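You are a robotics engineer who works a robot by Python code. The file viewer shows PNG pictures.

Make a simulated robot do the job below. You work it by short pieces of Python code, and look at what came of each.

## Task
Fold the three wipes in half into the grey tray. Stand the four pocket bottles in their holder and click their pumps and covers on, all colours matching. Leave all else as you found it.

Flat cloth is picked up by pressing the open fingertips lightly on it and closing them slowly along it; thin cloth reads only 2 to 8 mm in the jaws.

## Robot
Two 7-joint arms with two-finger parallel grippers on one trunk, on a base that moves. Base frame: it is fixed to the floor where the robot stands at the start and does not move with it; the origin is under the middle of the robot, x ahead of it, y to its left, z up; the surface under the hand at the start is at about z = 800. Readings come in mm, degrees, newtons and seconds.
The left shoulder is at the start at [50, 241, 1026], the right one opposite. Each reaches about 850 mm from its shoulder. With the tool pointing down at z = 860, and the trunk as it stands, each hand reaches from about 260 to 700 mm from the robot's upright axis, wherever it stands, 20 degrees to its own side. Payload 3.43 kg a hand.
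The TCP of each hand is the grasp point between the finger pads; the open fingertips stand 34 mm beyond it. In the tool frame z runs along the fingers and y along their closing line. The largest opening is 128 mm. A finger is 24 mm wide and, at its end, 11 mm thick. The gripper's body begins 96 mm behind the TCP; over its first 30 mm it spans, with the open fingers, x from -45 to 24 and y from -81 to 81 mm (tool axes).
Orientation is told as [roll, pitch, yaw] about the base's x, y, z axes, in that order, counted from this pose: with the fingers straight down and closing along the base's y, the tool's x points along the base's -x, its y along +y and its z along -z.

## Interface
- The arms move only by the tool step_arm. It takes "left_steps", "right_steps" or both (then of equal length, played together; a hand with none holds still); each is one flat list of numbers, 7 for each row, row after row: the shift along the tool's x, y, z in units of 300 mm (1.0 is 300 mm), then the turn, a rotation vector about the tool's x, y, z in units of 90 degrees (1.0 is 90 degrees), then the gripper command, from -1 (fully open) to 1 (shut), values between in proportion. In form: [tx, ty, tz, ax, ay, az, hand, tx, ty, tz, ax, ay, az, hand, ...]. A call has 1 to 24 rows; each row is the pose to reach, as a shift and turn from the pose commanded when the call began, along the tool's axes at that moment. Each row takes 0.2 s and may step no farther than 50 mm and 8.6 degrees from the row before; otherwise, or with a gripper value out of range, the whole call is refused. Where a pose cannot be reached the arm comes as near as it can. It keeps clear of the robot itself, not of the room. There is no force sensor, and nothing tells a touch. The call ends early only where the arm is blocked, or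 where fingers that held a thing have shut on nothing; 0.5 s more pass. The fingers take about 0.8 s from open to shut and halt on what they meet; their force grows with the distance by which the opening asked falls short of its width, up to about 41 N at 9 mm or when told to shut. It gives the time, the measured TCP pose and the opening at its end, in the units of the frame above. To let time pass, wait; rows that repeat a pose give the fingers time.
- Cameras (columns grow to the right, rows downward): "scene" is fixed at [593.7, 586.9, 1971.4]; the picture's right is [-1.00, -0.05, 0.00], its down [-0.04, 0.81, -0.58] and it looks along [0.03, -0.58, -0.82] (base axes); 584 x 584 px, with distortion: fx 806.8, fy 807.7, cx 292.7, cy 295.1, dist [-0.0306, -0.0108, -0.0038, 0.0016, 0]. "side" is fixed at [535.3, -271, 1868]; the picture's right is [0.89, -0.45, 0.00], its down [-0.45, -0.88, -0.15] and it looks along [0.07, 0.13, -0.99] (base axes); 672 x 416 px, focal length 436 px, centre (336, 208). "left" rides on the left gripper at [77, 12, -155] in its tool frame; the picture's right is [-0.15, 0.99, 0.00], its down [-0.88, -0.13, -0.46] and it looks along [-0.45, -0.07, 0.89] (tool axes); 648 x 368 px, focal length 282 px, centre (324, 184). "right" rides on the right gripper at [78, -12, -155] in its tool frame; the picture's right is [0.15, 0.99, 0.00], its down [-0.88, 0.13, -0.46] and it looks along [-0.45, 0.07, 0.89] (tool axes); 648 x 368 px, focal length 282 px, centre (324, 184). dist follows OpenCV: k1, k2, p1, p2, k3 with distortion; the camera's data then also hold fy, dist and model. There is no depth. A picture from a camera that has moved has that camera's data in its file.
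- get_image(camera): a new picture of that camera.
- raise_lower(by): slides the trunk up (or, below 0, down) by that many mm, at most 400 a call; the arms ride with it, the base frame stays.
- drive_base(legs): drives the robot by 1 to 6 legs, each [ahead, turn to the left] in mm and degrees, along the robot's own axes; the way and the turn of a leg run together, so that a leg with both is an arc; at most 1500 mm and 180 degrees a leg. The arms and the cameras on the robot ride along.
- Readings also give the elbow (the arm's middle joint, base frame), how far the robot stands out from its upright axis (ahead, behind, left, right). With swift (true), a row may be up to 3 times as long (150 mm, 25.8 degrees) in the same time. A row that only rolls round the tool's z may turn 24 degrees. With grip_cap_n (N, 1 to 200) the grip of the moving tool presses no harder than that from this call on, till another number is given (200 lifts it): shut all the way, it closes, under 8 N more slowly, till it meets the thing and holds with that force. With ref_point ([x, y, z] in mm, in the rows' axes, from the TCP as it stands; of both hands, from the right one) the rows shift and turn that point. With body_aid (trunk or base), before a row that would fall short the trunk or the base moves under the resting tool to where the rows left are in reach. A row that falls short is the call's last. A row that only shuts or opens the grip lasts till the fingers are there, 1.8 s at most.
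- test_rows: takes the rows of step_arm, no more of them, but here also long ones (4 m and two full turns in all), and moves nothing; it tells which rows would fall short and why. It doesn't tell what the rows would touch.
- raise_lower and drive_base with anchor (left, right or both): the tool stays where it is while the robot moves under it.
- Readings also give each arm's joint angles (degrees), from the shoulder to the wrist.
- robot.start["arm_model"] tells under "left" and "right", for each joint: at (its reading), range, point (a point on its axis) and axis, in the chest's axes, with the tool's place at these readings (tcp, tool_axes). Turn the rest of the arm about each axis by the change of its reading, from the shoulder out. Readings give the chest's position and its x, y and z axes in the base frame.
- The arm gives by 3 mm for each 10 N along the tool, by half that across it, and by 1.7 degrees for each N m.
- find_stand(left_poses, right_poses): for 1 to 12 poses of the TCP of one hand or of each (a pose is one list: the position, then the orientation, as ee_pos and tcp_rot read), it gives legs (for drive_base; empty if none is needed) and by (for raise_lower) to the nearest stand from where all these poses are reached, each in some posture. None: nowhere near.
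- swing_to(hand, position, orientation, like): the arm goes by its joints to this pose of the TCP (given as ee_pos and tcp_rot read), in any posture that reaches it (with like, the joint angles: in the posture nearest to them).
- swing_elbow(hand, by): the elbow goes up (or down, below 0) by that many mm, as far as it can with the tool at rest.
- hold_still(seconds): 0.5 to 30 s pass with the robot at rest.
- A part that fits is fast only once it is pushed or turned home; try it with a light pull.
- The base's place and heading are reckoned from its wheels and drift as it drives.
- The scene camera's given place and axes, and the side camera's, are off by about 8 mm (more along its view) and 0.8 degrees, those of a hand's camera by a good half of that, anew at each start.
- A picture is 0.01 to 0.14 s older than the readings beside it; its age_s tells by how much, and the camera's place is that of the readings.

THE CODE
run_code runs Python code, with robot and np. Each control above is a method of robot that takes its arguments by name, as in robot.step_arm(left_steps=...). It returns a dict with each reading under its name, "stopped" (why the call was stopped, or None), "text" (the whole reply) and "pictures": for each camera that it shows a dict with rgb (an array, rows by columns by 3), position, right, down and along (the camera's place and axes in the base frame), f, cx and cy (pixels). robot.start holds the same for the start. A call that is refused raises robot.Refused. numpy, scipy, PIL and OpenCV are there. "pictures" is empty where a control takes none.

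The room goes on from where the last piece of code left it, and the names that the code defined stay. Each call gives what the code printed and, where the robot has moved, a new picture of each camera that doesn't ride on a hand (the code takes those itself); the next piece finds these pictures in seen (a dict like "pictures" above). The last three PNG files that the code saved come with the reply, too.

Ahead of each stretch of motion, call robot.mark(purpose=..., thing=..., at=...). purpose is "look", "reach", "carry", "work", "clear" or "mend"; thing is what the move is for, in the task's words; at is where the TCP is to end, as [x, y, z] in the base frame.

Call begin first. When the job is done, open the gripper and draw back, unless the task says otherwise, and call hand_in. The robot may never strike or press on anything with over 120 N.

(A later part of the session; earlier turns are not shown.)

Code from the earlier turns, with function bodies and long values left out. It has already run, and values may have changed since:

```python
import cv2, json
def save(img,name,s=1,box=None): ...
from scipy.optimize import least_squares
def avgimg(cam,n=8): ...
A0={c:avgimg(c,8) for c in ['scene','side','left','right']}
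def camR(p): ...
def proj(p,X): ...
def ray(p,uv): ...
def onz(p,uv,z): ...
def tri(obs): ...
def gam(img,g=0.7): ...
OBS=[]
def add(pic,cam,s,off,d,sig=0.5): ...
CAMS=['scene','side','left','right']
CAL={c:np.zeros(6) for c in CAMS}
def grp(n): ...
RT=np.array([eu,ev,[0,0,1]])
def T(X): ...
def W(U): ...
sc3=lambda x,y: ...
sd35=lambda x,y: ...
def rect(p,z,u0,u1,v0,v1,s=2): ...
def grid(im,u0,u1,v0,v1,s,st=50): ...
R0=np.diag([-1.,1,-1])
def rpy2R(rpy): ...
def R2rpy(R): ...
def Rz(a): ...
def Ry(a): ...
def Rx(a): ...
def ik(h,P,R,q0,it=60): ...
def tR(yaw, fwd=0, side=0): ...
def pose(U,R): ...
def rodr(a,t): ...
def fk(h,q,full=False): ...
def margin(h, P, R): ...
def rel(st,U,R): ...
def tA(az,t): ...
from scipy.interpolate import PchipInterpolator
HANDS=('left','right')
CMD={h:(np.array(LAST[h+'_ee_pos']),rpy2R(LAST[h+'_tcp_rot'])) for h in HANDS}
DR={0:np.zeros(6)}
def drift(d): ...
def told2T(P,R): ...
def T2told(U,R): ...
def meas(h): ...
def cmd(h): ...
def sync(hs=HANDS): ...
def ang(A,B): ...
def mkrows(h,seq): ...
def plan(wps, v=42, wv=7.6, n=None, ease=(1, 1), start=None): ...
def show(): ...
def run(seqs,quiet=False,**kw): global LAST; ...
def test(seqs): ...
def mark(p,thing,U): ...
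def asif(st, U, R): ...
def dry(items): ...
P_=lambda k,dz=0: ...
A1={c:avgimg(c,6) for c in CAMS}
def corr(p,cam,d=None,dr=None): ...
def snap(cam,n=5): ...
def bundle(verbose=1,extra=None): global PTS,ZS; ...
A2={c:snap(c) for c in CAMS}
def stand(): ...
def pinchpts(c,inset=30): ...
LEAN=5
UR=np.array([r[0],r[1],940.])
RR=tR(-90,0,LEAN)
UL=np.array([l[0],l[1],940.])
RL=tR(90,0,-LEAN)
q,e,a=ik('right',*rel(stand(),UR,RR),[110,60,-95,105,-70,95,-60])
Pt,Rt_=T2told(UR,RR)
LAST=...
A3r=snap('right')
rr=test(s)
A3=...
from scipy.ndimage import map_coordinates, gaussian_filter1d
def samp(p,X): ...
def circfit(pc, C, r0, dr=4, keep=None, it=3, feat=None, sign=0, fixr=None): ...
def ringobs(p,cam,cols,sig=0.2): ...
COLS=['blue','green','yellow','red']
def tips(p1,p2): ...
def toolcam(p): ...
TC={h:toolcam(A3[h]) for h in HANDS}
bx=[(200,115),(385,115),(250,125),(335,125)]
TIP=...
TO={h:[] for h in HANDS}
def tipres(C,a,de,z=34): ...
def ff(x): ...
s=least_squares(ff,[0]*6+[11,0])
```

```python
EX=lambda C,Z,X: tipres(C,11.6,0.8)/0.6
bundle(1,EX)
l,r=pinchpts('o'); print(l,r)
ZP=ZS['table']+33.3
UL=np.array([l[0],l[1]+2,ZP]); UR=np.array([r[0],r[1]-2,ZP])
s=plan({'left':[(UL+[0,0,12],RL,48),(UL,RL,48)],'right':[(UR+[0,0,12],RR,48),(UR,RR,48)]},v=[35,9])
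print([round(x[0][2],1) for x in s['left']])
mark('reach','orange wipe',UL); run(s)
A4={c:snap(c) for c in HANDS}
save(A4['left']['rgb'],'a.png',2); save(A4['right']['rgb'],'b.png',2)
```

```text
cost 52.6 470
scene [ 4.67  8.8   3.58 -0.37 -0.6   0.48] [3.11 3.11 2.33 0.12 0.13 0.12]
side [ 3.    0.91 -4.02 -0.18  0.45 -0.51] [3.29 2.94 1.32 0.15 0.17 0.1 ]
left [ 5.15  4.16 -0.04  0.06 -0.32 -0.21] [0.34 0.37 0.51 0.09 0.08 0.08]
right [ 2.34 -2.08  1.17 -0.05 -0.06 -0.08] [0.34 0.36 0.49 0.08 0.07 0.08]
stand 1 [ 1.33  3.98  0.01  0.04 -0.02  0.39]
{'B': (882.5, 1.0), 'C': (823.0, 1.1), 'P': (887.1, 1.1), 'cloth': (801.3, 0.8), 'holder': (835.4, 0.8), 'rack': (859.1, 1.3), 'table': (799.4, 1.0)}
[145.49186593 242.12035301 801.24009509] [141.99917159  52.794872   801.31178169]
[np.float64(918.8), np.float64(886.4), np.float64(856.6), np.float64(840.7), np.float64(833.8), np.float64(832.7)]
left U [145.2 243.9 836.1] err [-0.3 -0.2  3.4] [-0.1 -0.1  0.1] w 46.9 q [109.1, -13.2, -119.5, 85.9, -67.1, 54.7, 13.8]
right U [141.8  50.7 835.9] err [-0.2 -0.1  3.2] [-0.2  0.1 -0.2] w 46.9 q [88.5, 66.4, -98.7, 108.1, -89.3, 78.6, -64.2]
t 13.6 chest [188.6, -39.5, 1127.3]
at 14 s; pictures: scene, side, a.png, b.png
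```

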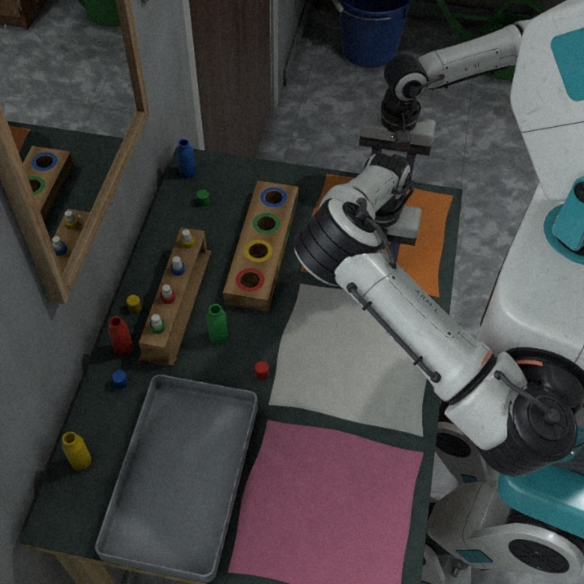

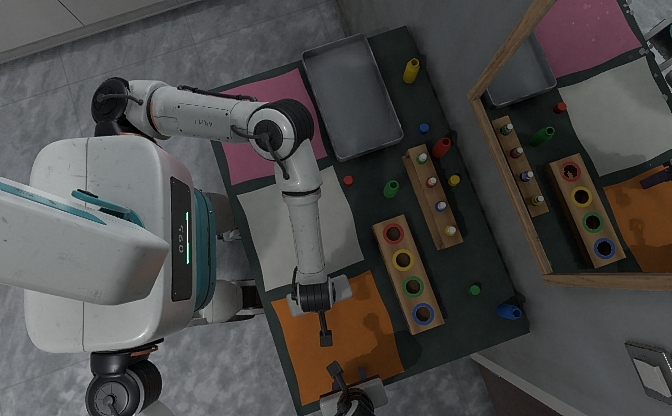

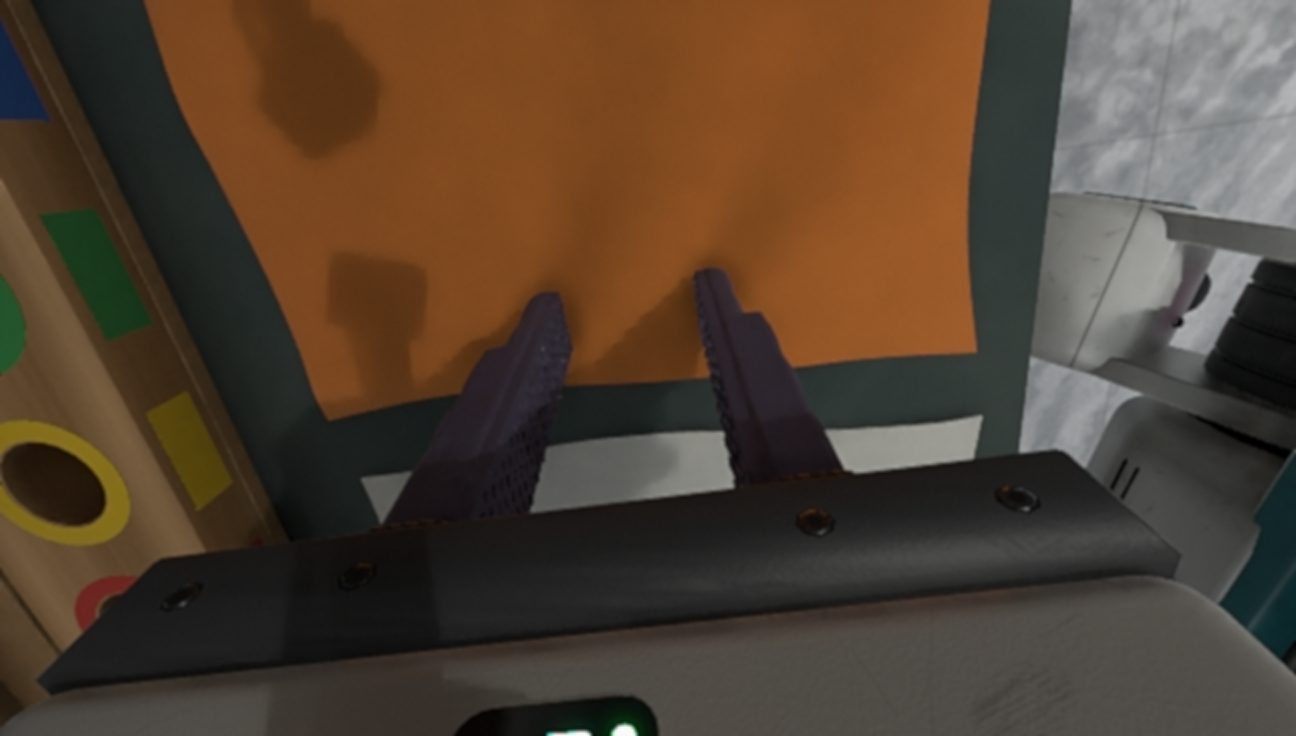

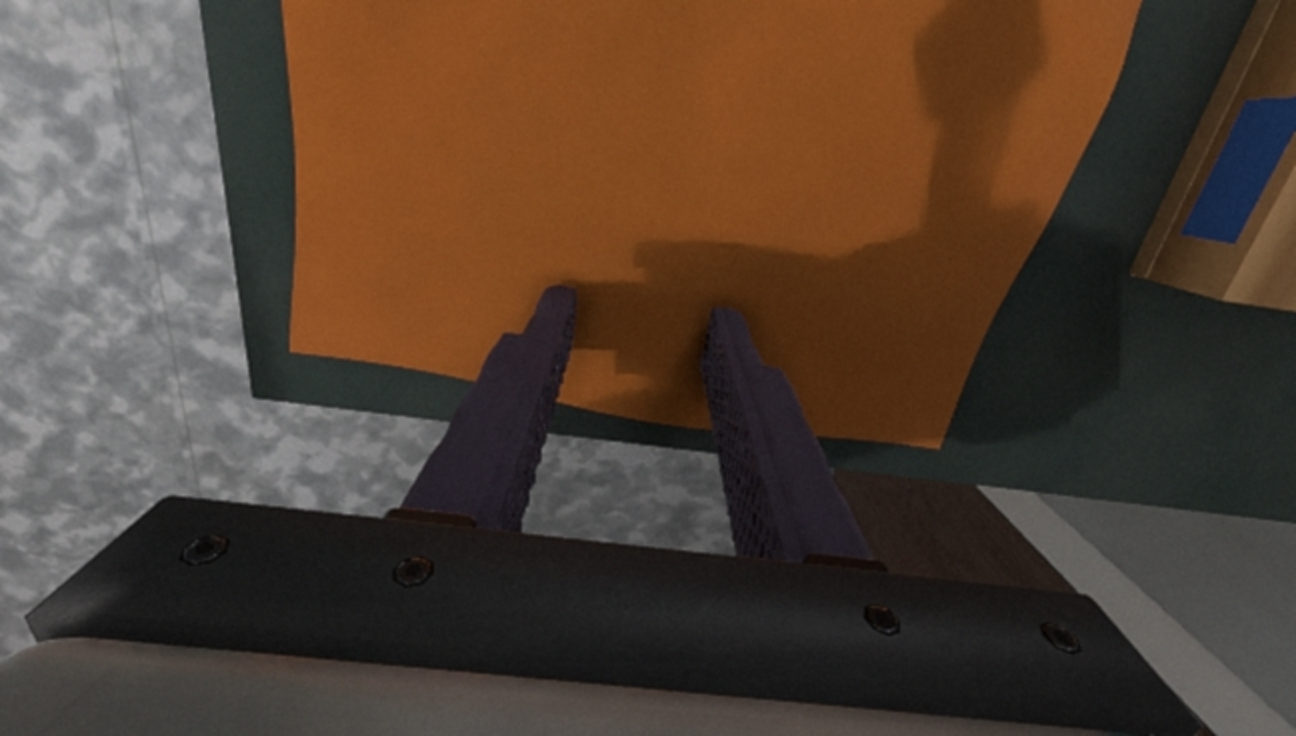

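```python
def closeseq(h,ws): 
    U,R=cmd(h); return [(U,R,w) for w in ws]
mark('work','orange wipe',UL)
run({h:closeseq(h,[42,36,30,24,18,12,0]) for h in HANDS})
A5={c:snap(c,3) for c in HANDS}
save(A5['left']['rgb'],'a.png',2); save(A5['right']['rgb'],'b.png',2)
```

```text
left U [144.2 243.  836.1] err [-1.3 -1.1  3.4] [0.  0.1 0.2] w 3.7 q [109.1, -13.4, -119.4, 85.6, -66.8, 55.0, 13.8]
right U [143.4  51.6 836.2] err [1.4 0.8 3.5] [-0.3 -0.3  0.1] w 2.8 q [88.5, 66.4, -98.5, 108.2, -89.5, 78.5, -64.2]
t 21.2 chest [188.7, -39.6, 1126.9]
at 21 s; pictures: scene, side, a.png, b.png
```

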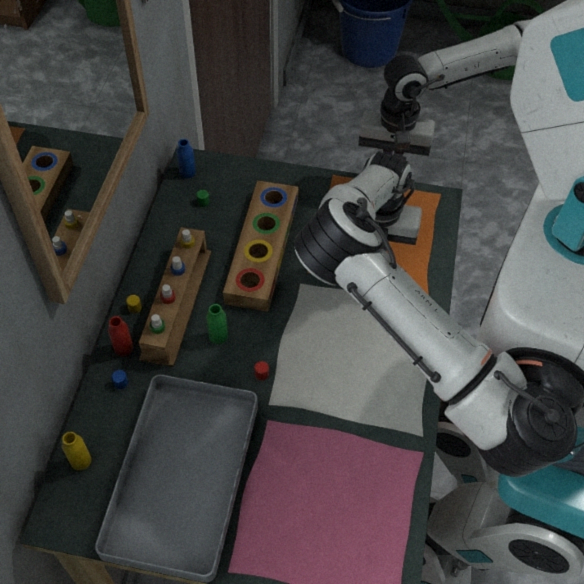

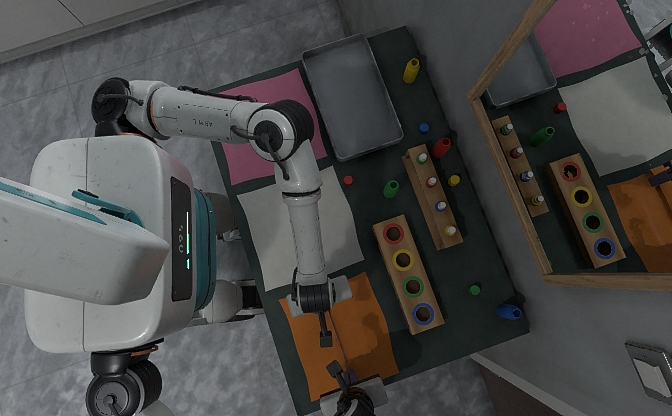

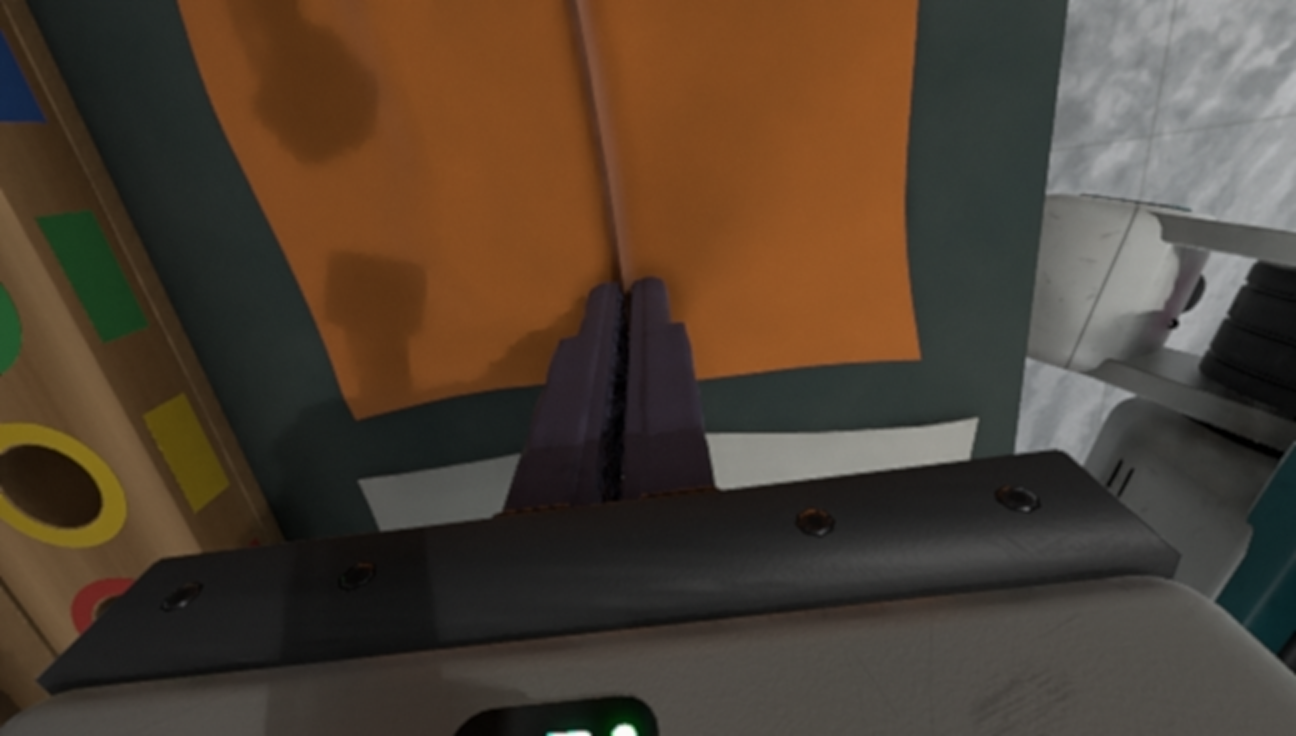

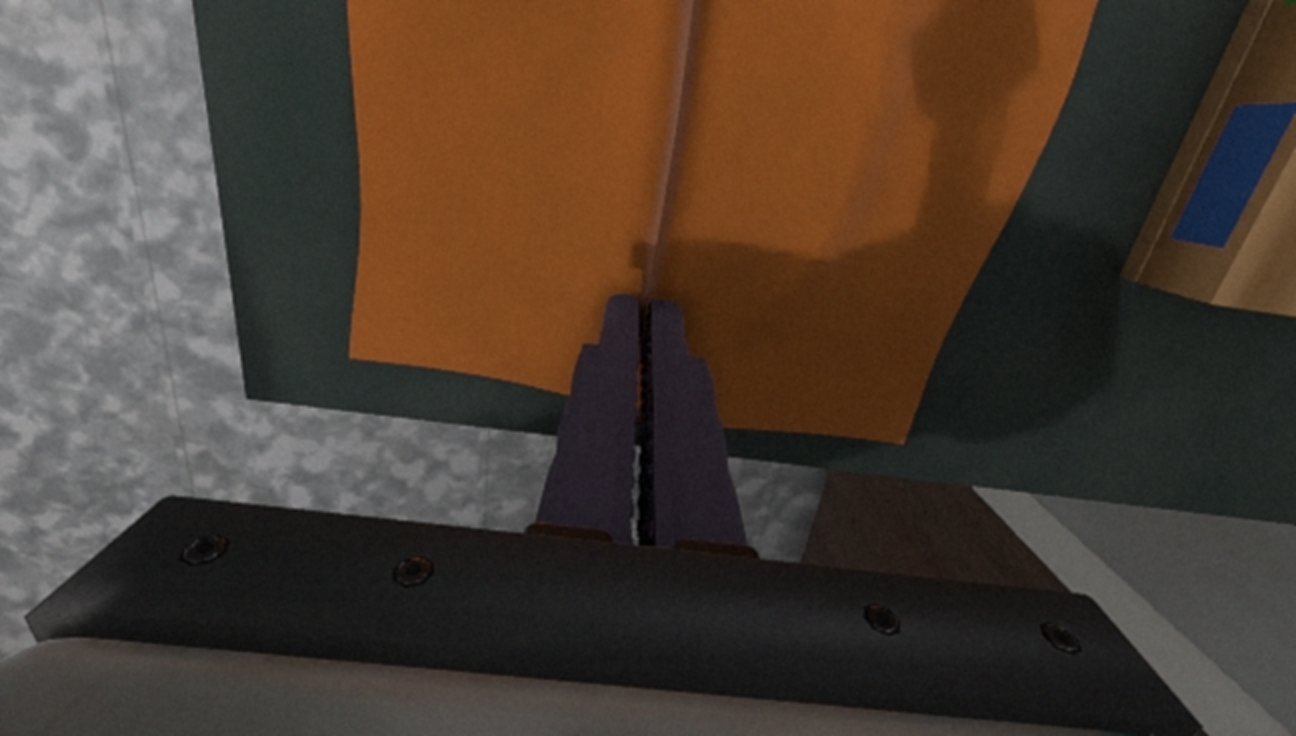

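```python
print(T(onz(corr(A5['left'],'left'),np.array([(921,359),(356,419)])/2,801.3)).round(1),T(onz(corr(A5['right'],'right'),np.array([(349,357),(906,444)])/2,801.3)).round(1))
UL2=UL+[10,1,165]; UR2=UR+[10,-1,165]
s=plan({'left':[(UL+[0,0,100],RL,0),(UL2,RL,0)],'right':[(UR+[0,0,100],RR,0),(UR2,RR,0)]},v=24)
test(s)
mark('work','orange wipe',UL2); run(s)
A6={c:snap(c,3) for c in CAMS}
save(A6['left']['rgb'],'a.png',2); save(A6['right']['rgb'],'b.png',2)
```

```text
[[ 39.1 274.4 801.3]
 [258.9 268.2 801.3]] [[ 38.9  28.4 801.3]
 [255.2  20.5 801.3]]
every row is in reach
left U [154.9 244.5 998.5] err [-0.6 -0.7  0.9] [ 0.  -0.   0.2] w 2.1 q [121.9, -6.8, -104.6, 82.1, -56.0, 73.5, 7.1]
right U [151.9  50.4 997.8] err [-0.1  0.6  0.1] [-0.1 -0.  -0. ] w 2.5 q [105.0, 63.5, -89.3, 103.5, -75.5, 100.0, -63.6]
t 23.4 chest [189.2, -40.2, 1125.8]
at 24 s; pictures: scene, side, a.png, b.png
```

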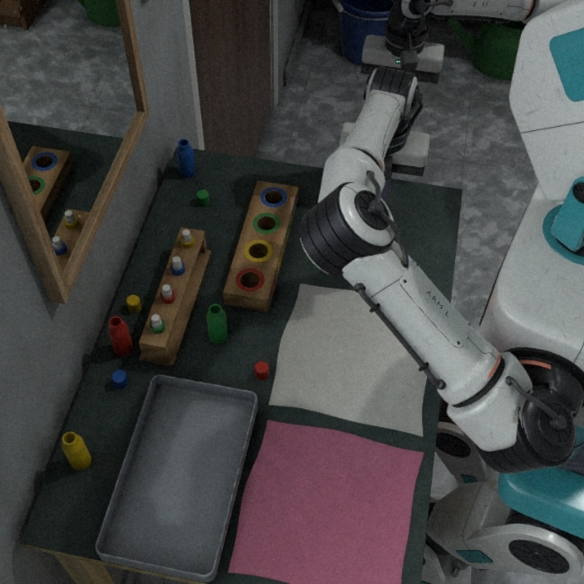

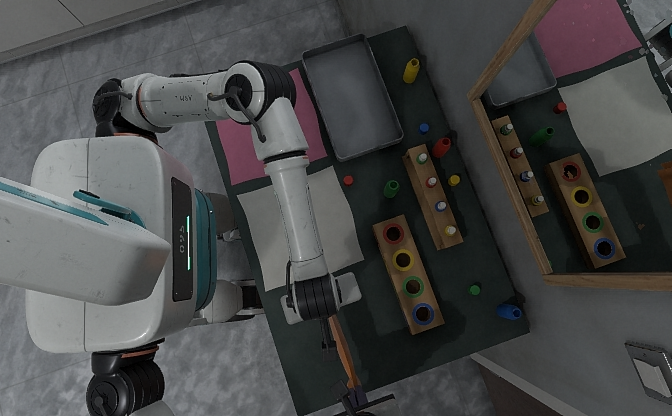

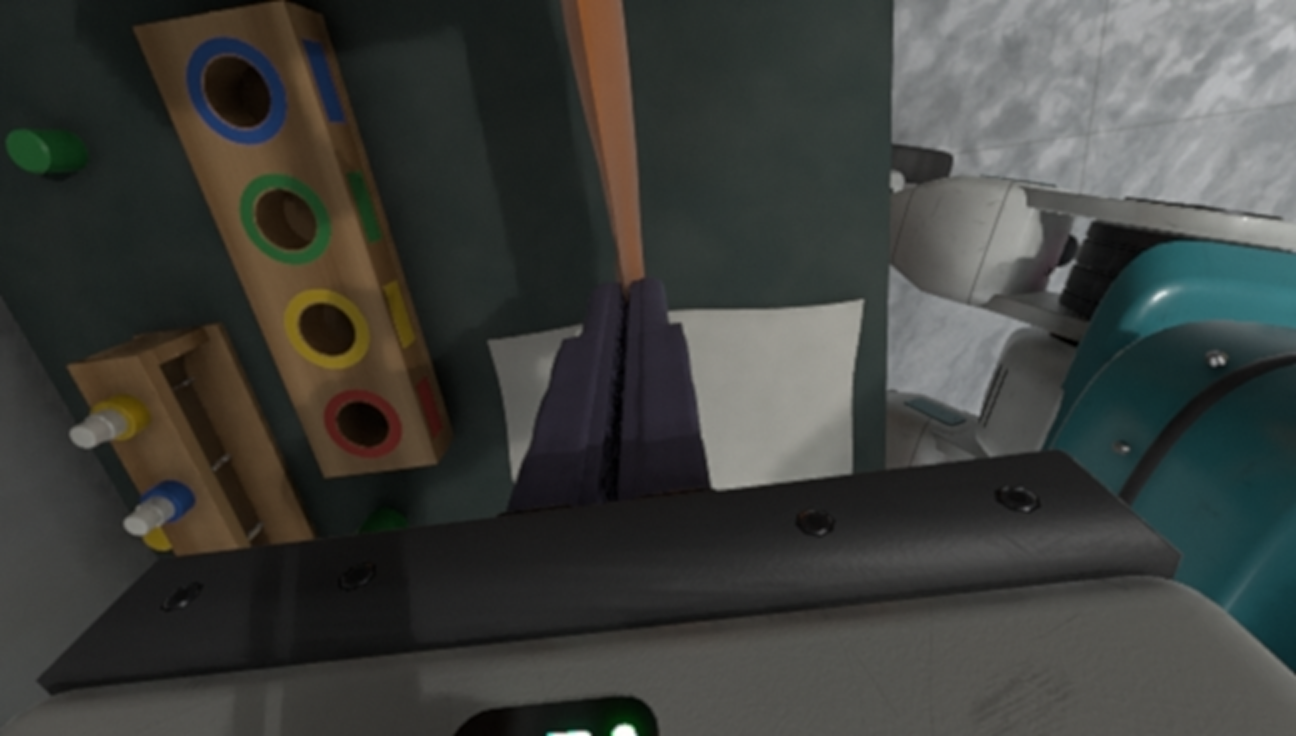

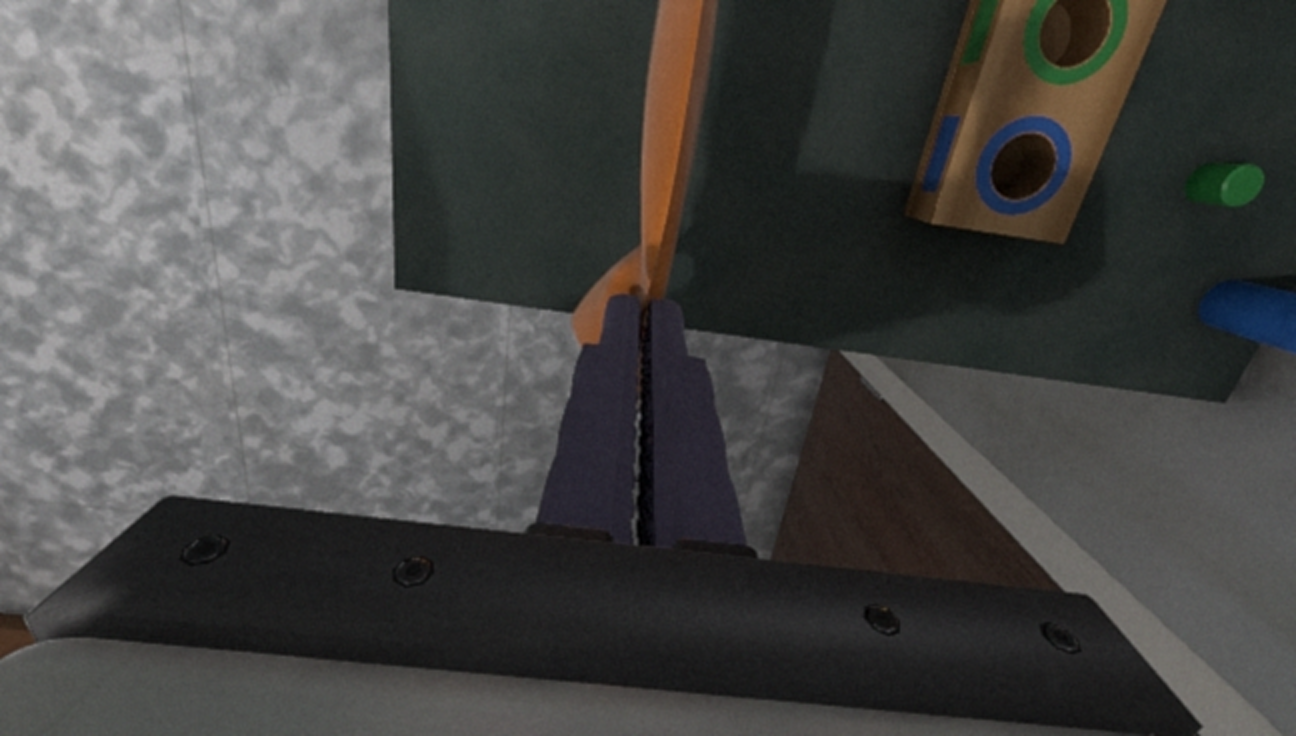

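```python
add(A4['left'],'left',2,(0,0),dict(o_nl=(976,351),o_fl=(329,420),w_nr=(982,415),w_fr=(362,477)))
add(A4['right'],'right',2,(0,0),dict(o_nr=(289,351),t_nr=(251,397),o_fr=(941,449)))
ringobs(A6['left'],'left',COLS); ringobs(A6['right'],'right',['blue'])
add(A6['left'],'left',2,(0,0),dict(w_nr=(864,299),w_fr=(488,339),h_fr=(135,28),h_fl=(322,476),Cgreen=(30,152),Pyellow=(84,436),Pblue=(138,524)))
add(A6['right'],'right',2,(0,0),dict(t_nr=(395,289),h_fr=(1065,244),Cgreen=(1242,186)))
bundle(1,EX)
mark('carry','orange wipe',[250,320,998])
LAST=robot.drive_base(legs=[[0,25.5]]); print(LAST['text']); STAND=2; DR[2]=DR[1].copy(); sync()
print(stand()); show()
A7={c:snap(c) for c in CAMS}
save(A7['left']['rgb'],'a.png',2.5); save(A7['right']['rgb'],'b.png',2.5)
```

```text
left blue [351.1 131.7 835.5] 25.21 0.09 90
left green [351.3 197.7 835.4] 25.09 0.11 90
left yellow [351.4 263.7 835.4] 25.52 0.13 90
left red [351.6 329.7 835.2] 25.19 0.13 90
right blue [350.8 131.8 835.5] 25.24 0.12 90
cost 65.4 538
scene [ 5.73  7.45  2.62 -0.31 -0.55  0.44] [3.03 2.99 2.17 0.12 0.12 0.11]
side [ 2.75  0.83 -4.25 -0.17  0.43 -0.52] [3.21 2.89 1.23 0.15 0.17 0.1 ]
left [ 5.08  4.16 -0.    0.06 -0.33 -0.23] [0.31 0.34 0.48 0.08 0.07 0.07]
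right [ 2.36 -1.98  1.3  -0.07 -0.05 -0.09] [0.32 0.34 0.46 0.08 0.07 0.07]
stand 1 [ 1.41  3.89  0.01  0.05 -0.02  0.4 ]
{'B': (882.4, 1.0), 'C': (822.8, 0.9), 'P': (887.8, 0.9), 'cloth': (800.9, 0.7), 'holder': (835.2, 0.8), 'rack': (859.2, 1.2), 'table': (799.3, 0.9)}
t: 25.8
left_ee_pos: [572.2, -153.5, 998.1]
left_tcp_rot: [0.0, 4.9, 107.5]
left_width: 2.1
left_joint angles: [121.8, -6.8, -104.7, 82.2, -56.0, 73.4, 7.1]
left_elbow: [496.0, 154.0, 1283.0]
right_ee_pos: [627.0, -340.2, 997.8]
right_tcp_rot: [0.0, 4.9, -72.6]
right_width: 2.5
right_joint angles: [105.0, 63.5, -89.2, 103.5, -75.6, 100.1, -63.6]
right_elbow: [405.0, -544.0, 1166.0]
trunk travel left (down, up): [-297.0, 104.0]
robot x, y, heading: [188.6, -39.3, 1.6]
stands out: [500.0, 280.0, 300.0, 570.0]
chest position: [189.1, -40.6, 1125.8]
chest axes: [[0.9995, 0.0303, 0.0002], [-0.0303, 0.9995, 0.0004], [-0.0002, -0.0004, 1.0]]
(np.float64(-176.95246352819967), np.float64(466.0446314184757), np.float64(10.033218828409835), np.float64(1125.7297971175944))
left U [218.5 409.7 998.1] err [0. 0. 0.] [0. 0. 0.] w 2.1 q [121.8, -6.8, -104.7, 82.2, -56.0, 73.4, 7.1]
right U [299.6 232.9 997.7] err [0. 0. 0.] [0. 0. 0.] w 2.5 q [105.0, 63.5, -89.2, 103.5, -75.6, 100.1, -63.6]
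t 25.8 chest [189.1, -40.6, 1125.8]
at 27 s; pictures: scene, side, a.png, b.png
```

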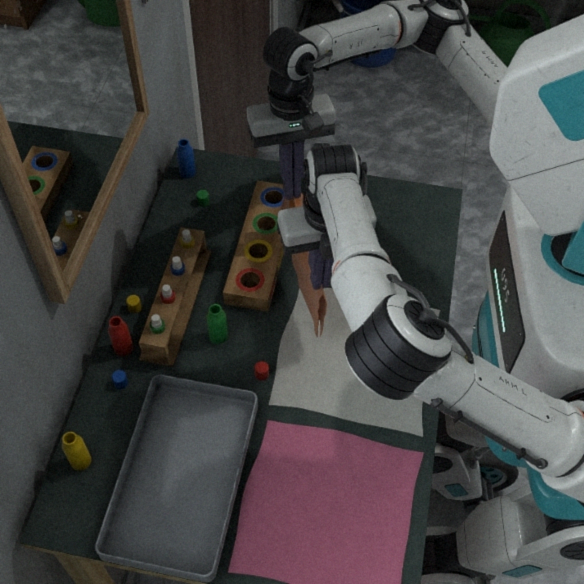

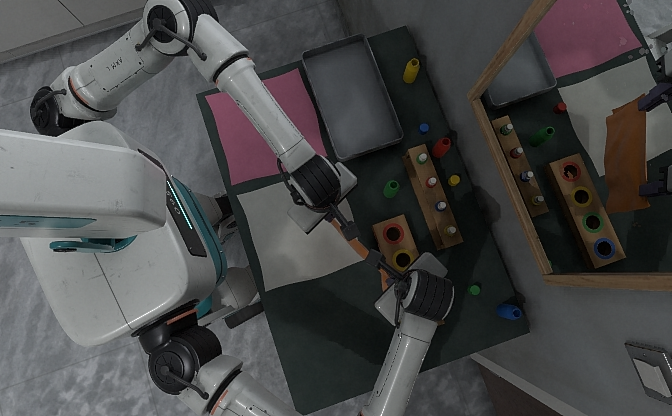

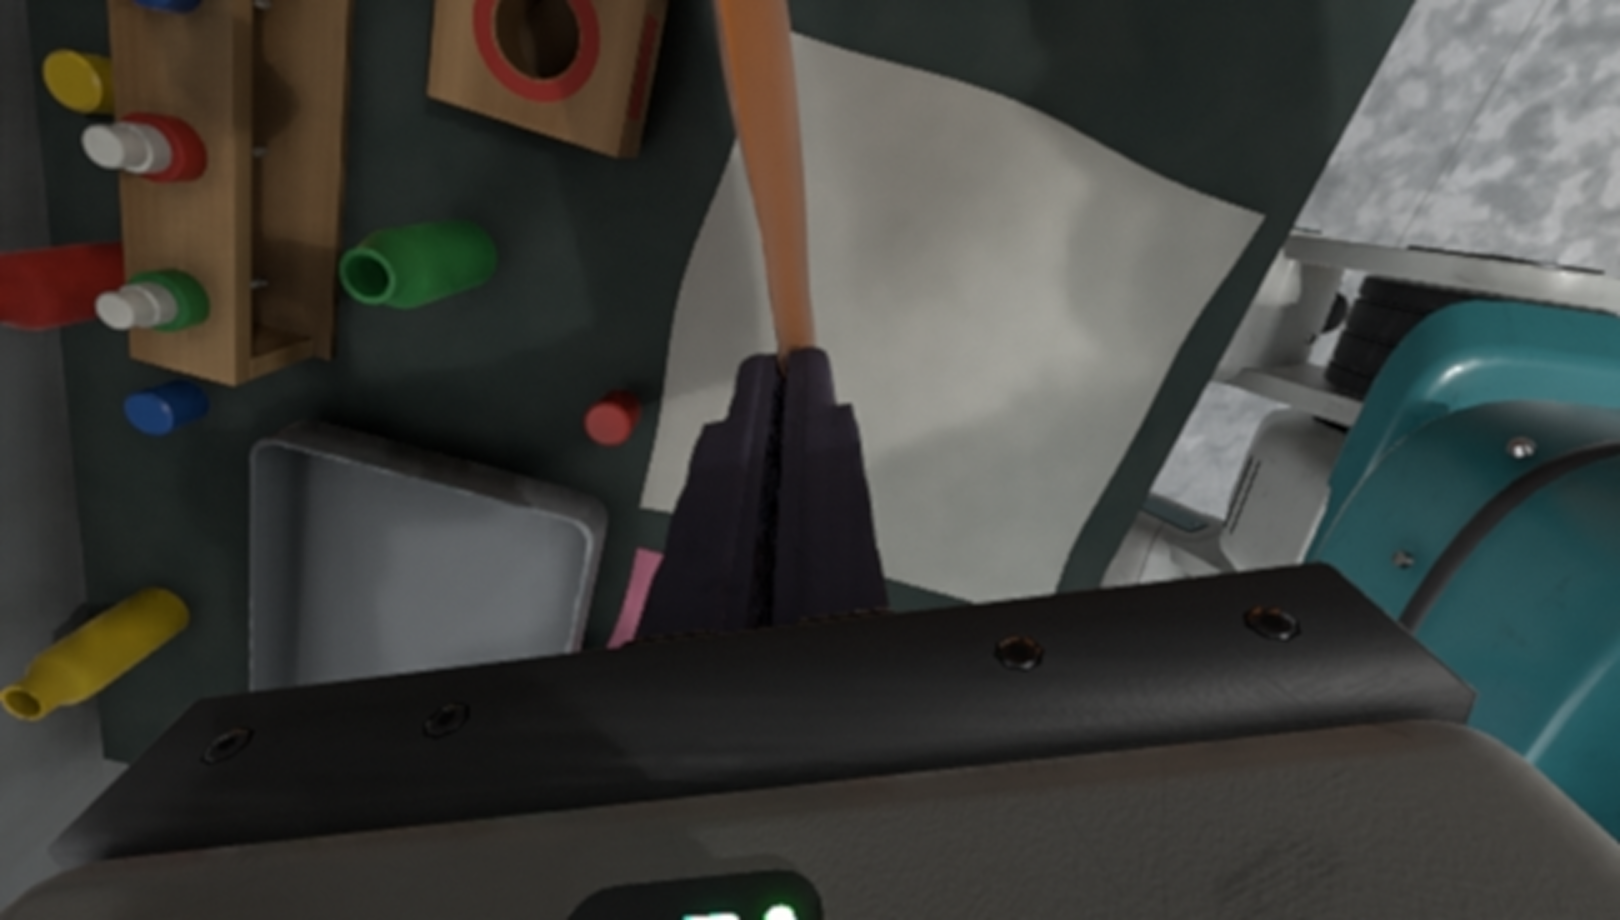

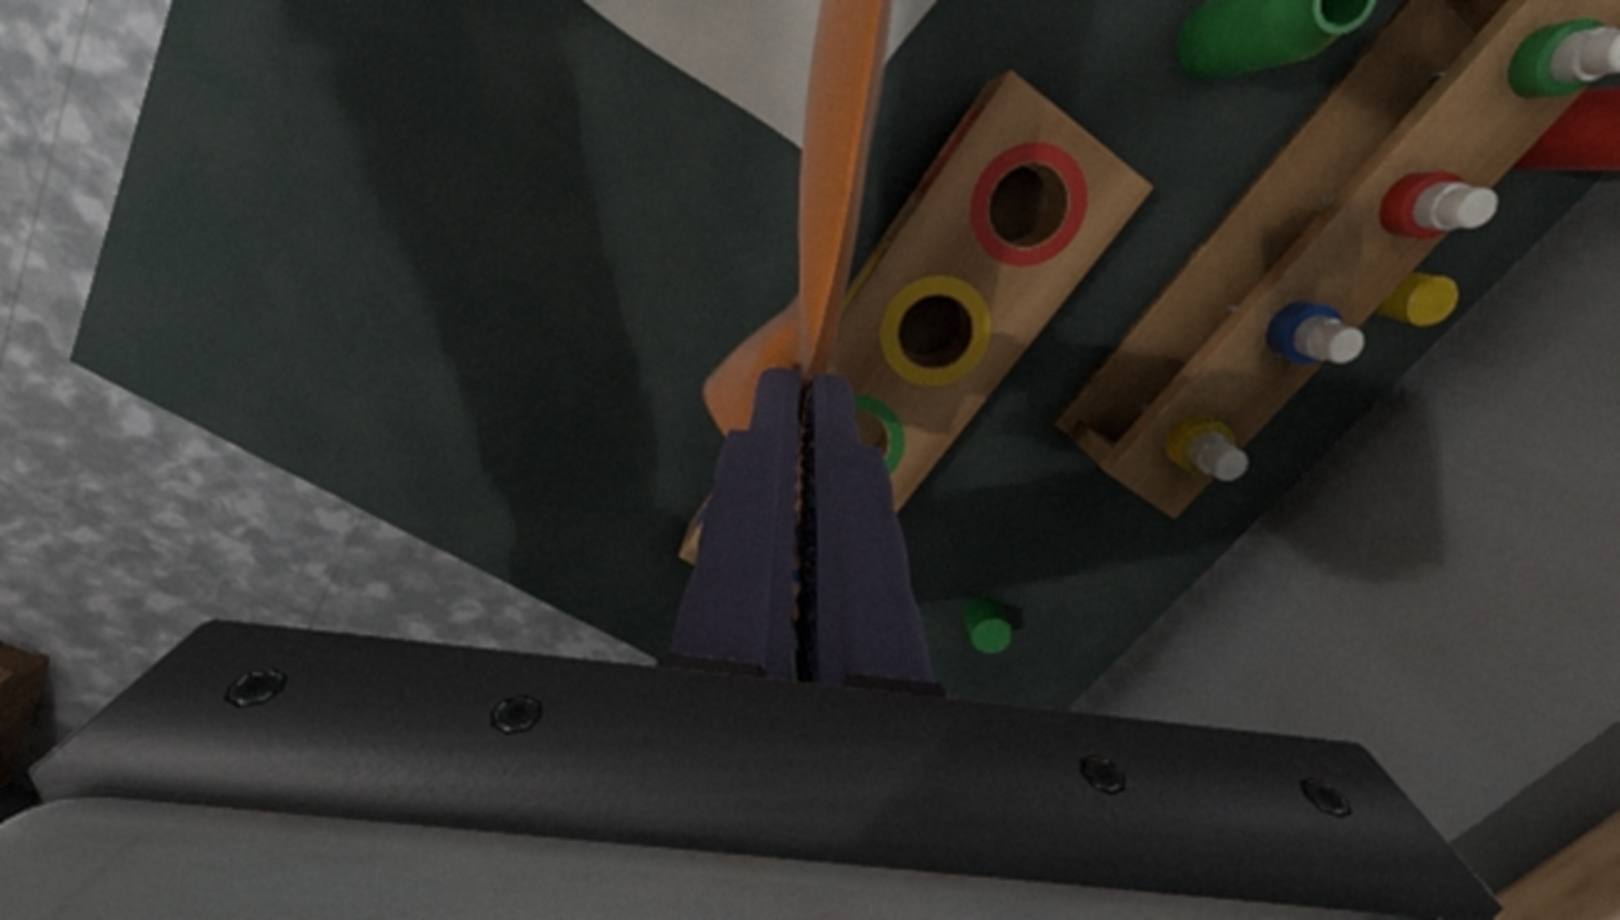

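```python
add(A7['left'],'left',2.5,(0,0),dict(w_nr=(1267,215),w_fl=(641,507),p_fr=(638,548),h_fl=(427,94),h_nl=(618,157),Cred=(608,425),Bgreen=(366,275),Cblue=(150,412),Cyellow=(73,80),Pred=(104,146),Pgreen=(118,311),Byellow=(21,701),r_fl=(130,357),r_nl=(235,387)))
add(A7['right'],'right',2.5,(0,0),dict(t_nr=(71,360),h_nl=(1012,69),h_fl=(1154,187),h_nr=(679,557),Hred=(1029,204),Hyellow=(936,331),Pred=(1477,206),Pblue=(1346,344),Pyellow=(1231,464),Cyellow=(1433,300),Cgreen=(991,636),r_fr=(1175,519)))
bundle(0,EX); ringobs(A7['right'],'right',['red','yellow']); bundle(2,EX); print(stand())
Sc=corr(A0['scene'],'scene'); Sd=corr(A0['side'],'side')
b=(270,490,520,860)
save(np.vstack([grid(gam(rect(p,831,*b,3)),*b,3,20) for p in (Sc,Sd)]),'a.png')
save(gam(A7['side']['rgb']),'b.png',6,(570,60,672,240))
```

```text
right red [351.9 329.1 835.6] 25.22 0.13 90
right yellow [351.5 263.3 835.7] 25.46 0.17 90
cost 82.4 608
scene [ 6.15  7.84  2.34 -0.34 -0.54  0.38] [2.96 2.87 2.1  0.11 0.12 0.11]
side [ 1.27 -0.07 -4.79 -0.12  0.34 -0.54] [3.07 2.84 1.21 0.15 0.16 0.1 ]
left [ 5.26  3.87 -0.01  0.14 -0.29 -0.24] [0.29 0.31 0.46 0.07 0.06 0.07]
right [ 2.56 -1.97  1.21 -0.07 -0.01 -0.12] [0.3  0.33 0.45 0.07 0.06 0.07]
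stand 1 [ 1.34  3.75  0.18  0.03 -0.04  0.4 ]
stand 2 [ 0.97  1.06 -0.16  0.02  0.02  0.08]
{'B': (882.6, 0.9), 'C': (823.5, 0.8), 'P': (889.0, 0.8), 'cloth': (801.2, 0.7), 'holder': (835.8, 0.7), 'rack': (860.0, 0.9), 'table': (799.4, 0.9)}
Bblue [539.5, 71.2, 882.7]; Bgreen [385.3, 432.9, 882.7]; Bred [537.1, 489.0, 882.7]; Byellow [539.0, 699.2, 882.4]; Cblue [519.8, 553.0, 823.4]; Cgreen [487.8, 140.7, 823.4]; Cred [295.6, 491.2, 823.5]; Cyellow [542.6, 404.4, 823.6]; Hblue [350.8, 131.6, 835.8]; Hgreen [351.2, 197.6, 835.7]; Hred [351.7, 329.4, 835.6]; Hyellow [351.5, 263.5, 835.8]; Pblue [473.0, 351.4, 888.9]; Pgreen [473.1, 472.4, 888.9]; Pred [473.4, 412.0, 889.0]; Pyellow [472.7, 290.8, 889.1]; h_fl [391.9, 364.9, 835.7]; h_fr [390.3, 96.0, 835.8]; h_nl [311.4, 365.3, 836.0]; h_nr [311.1, 95.8, 835.9]; o_fl [272.0, 267.9, 801.3]; o_fr [267.6, 18.6, 801.3]; o_nl [20.3, 275.5, 800.8]; o_nr [15.3, 26.3, 801.1]; p_fl [273.9, 821.1, 801.2]; p_fr [269.2, 572.1, 801.0]; p_nl [21.5, 829.0, 801.2]; p_nr [16.8, 579.2, 801.3]; r_fl [495.3, 506.0, 860.0]; r_fr [494.5, 257.0, 859.9]; r_nl [451.2, 506.1, 860.2]; t_nl [0.2, 840.6, 799.2]; t_nr [-1.5, 4.7, 799.4]; w_fl [273.0, 544.9, 801.3]; w_fr [268.1, 295.1, 801.1]; w_nl [20.7, 552.3, 801.0]; w_nr [16.2, 302.3, 801.3]
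(np.float64(-176.50195814367535), np.float64(465.7897831156929), np.float64(9.709803270353703), np.float64(1125.79671615578))
at 27 s; pictures: a.png, b.png
```

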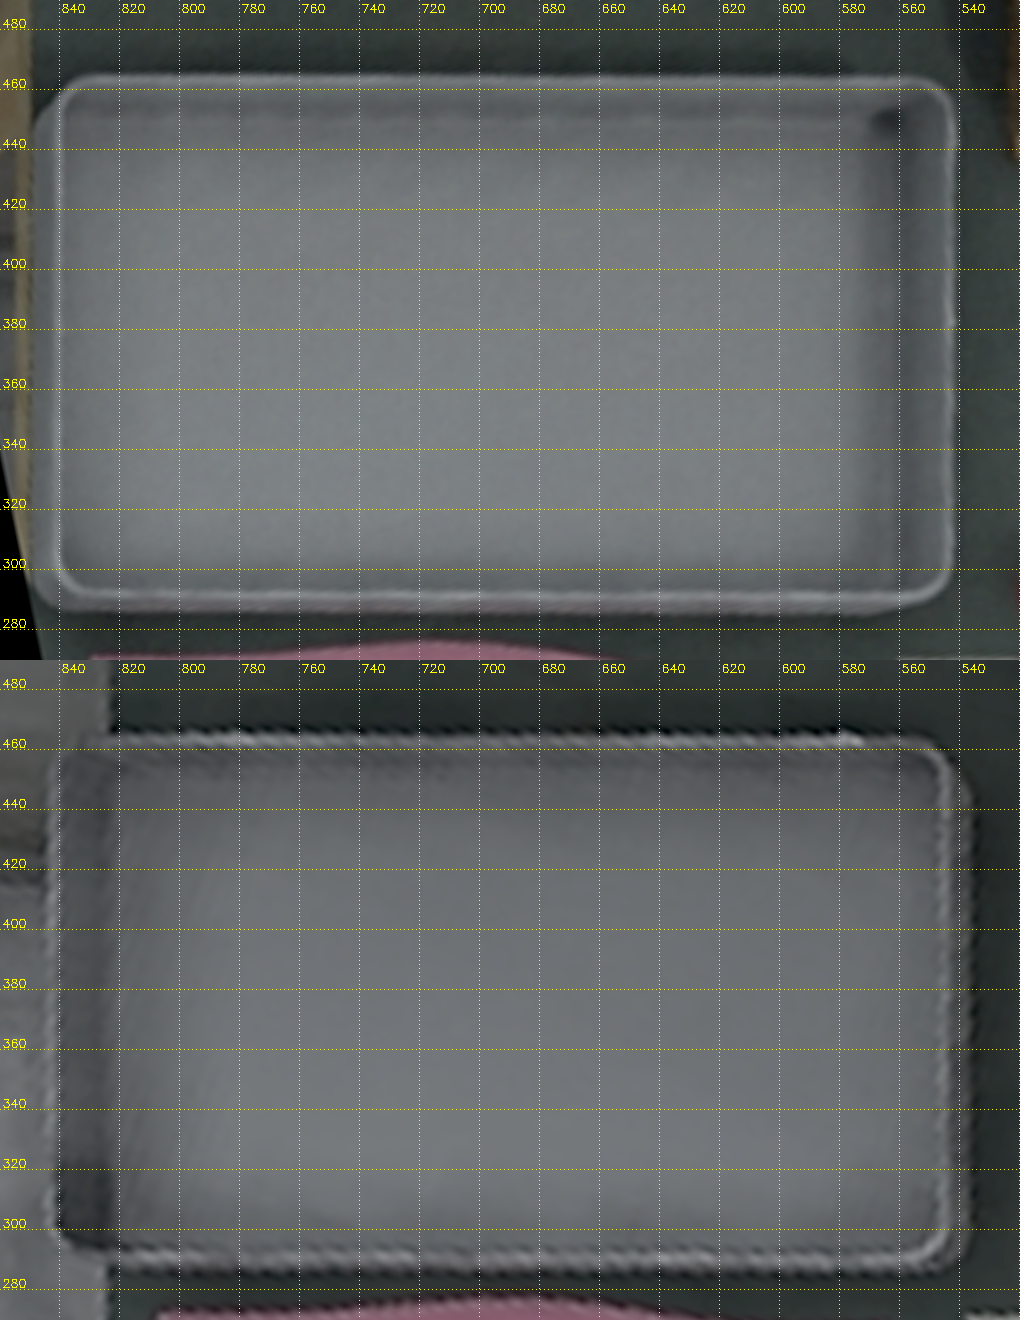

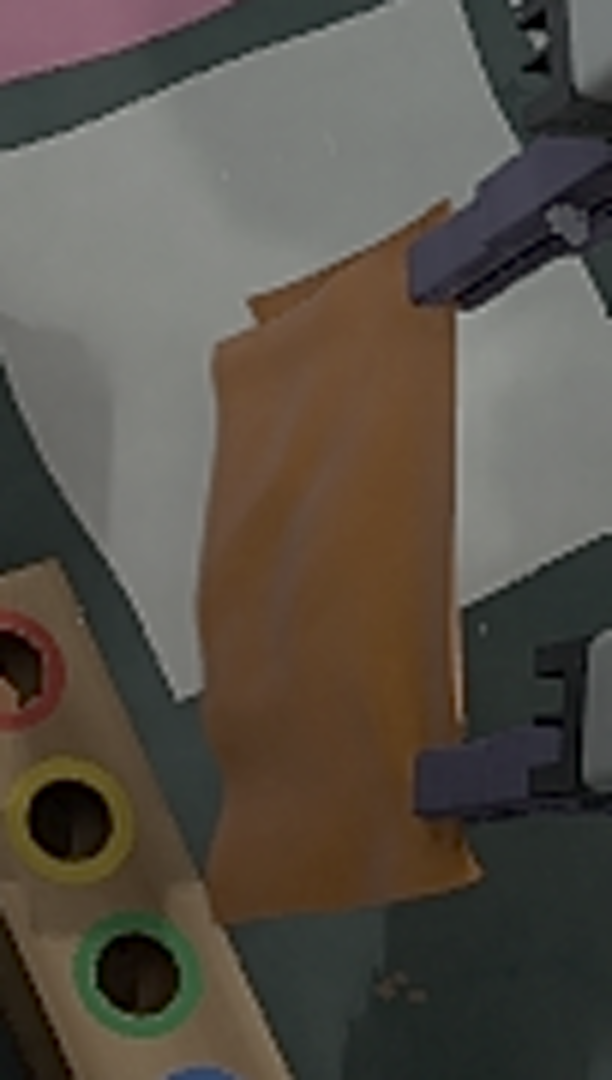

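```python
def tip(U,R): return U+34*R[:,2]
def barhands(b,d):
    u,v,z,psi,phi=b; Q=Rz(psi); out={}
    for h,sg in(('left',1),('right',-1)):
        R=Q@Ry(-phi)@Rx(-sg*LEAN)@Rz(90*sg)@R0; t=np.array([u,v,z])+Q@[0,sg*d/2,0]; out[h]=(t-34*R[:,2],R)
    return out
def barnow():
    tl,tr=tip(*cmd('left')),tip(*cmd('right')); c=(tl+tr)/2; e=tl-tr; psi=np.degrees(np.arctan2(-e[0],e[1]))
    zz=Rz(-psi)@(cmd('left')[1][:,2]+cmd('right')[1][:,2]); return np.r_[c,psi,np.degrees(np.arctan2(zz[0],-zz[2]))],np.linalg.norm(e)
def barplan(bs,v,w=0,ease=(1,1),b0=None):
    bn,d=barnow(); B=np.array([bn if b0 is None else b0]+[list(b) for b in bs],float); vs=np.broadcast_to(v,(len(bs),))
    seg=[max(np.linalg.norm(B[i+1,:3]-B[i,:3])/vs[i],np.abs(B[i+1,3:]-B[i,3:]).max()/5) for i in range(len(bs))]
    s=np.r_[0,np.cumsum(seg)]; F=PchipInterpolator(s,B); N=int(np.ceil(s[-1]+0.8*sum(ease))); sp=np.ones(N)
    if ease[0]: sp[0]=.4; sp[1]=.75
    if ease[1]: sp[-1]=.35; sp[-2]=.7
    ts=np.minimum(np.cumsum(sp)/sp.sum()*s[-1],s[-1]); hs=[barhands(F(t),d) for t in ts]
    return {h:[(*x[h],w) for x in hs] for h in HANDS}
print(barnow())
s=barplan([(290,520,968,10,6),(355,665,966,2,15),(447,692,942,0,22)],[36,32,20])
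print(len(s['left'])); rr=test(s)
if 'every row' in rr['text']:
    mark('carry','orange wipe',s['left'][-1][0]); run(s)
    A8={c:snap(c,3) for c in CAMS}
    save(A8['left']['rgb'],'a.png',2); save(A8['right']['rgb'],'b.png',2); save(gam(A8['scene']['rgb']),'c.png',3.5,(20,250,330,584))
```

```text
(array([258.58547298, 318.51587426, 963.884635  ,  24.29775096,  -0.00807763]), np.float64(188.7692604834418))
18
every row is in reach
left U [434.8 789.5 973.2] err [ 0.5  0.1 -0.2] [ 0.3 -0.1  0.1] w 2.1 q [108.1, 32.8, -110.3, 68.3, -76.4, 64.2, -67.3]
right U [434.8 595.2 973.2] err [ 0.5  0.5 -0.2] [-0.2  0.1  0.1] w 2.5 q [101.1, 0.1, -96.4, 57.7, -95.7, 77.7, -22.4]
t 32.1 chest [189.3, -40.2, 1126.2]
at 33 s; pictures: scene, side, a.png, b.png, c.png
```

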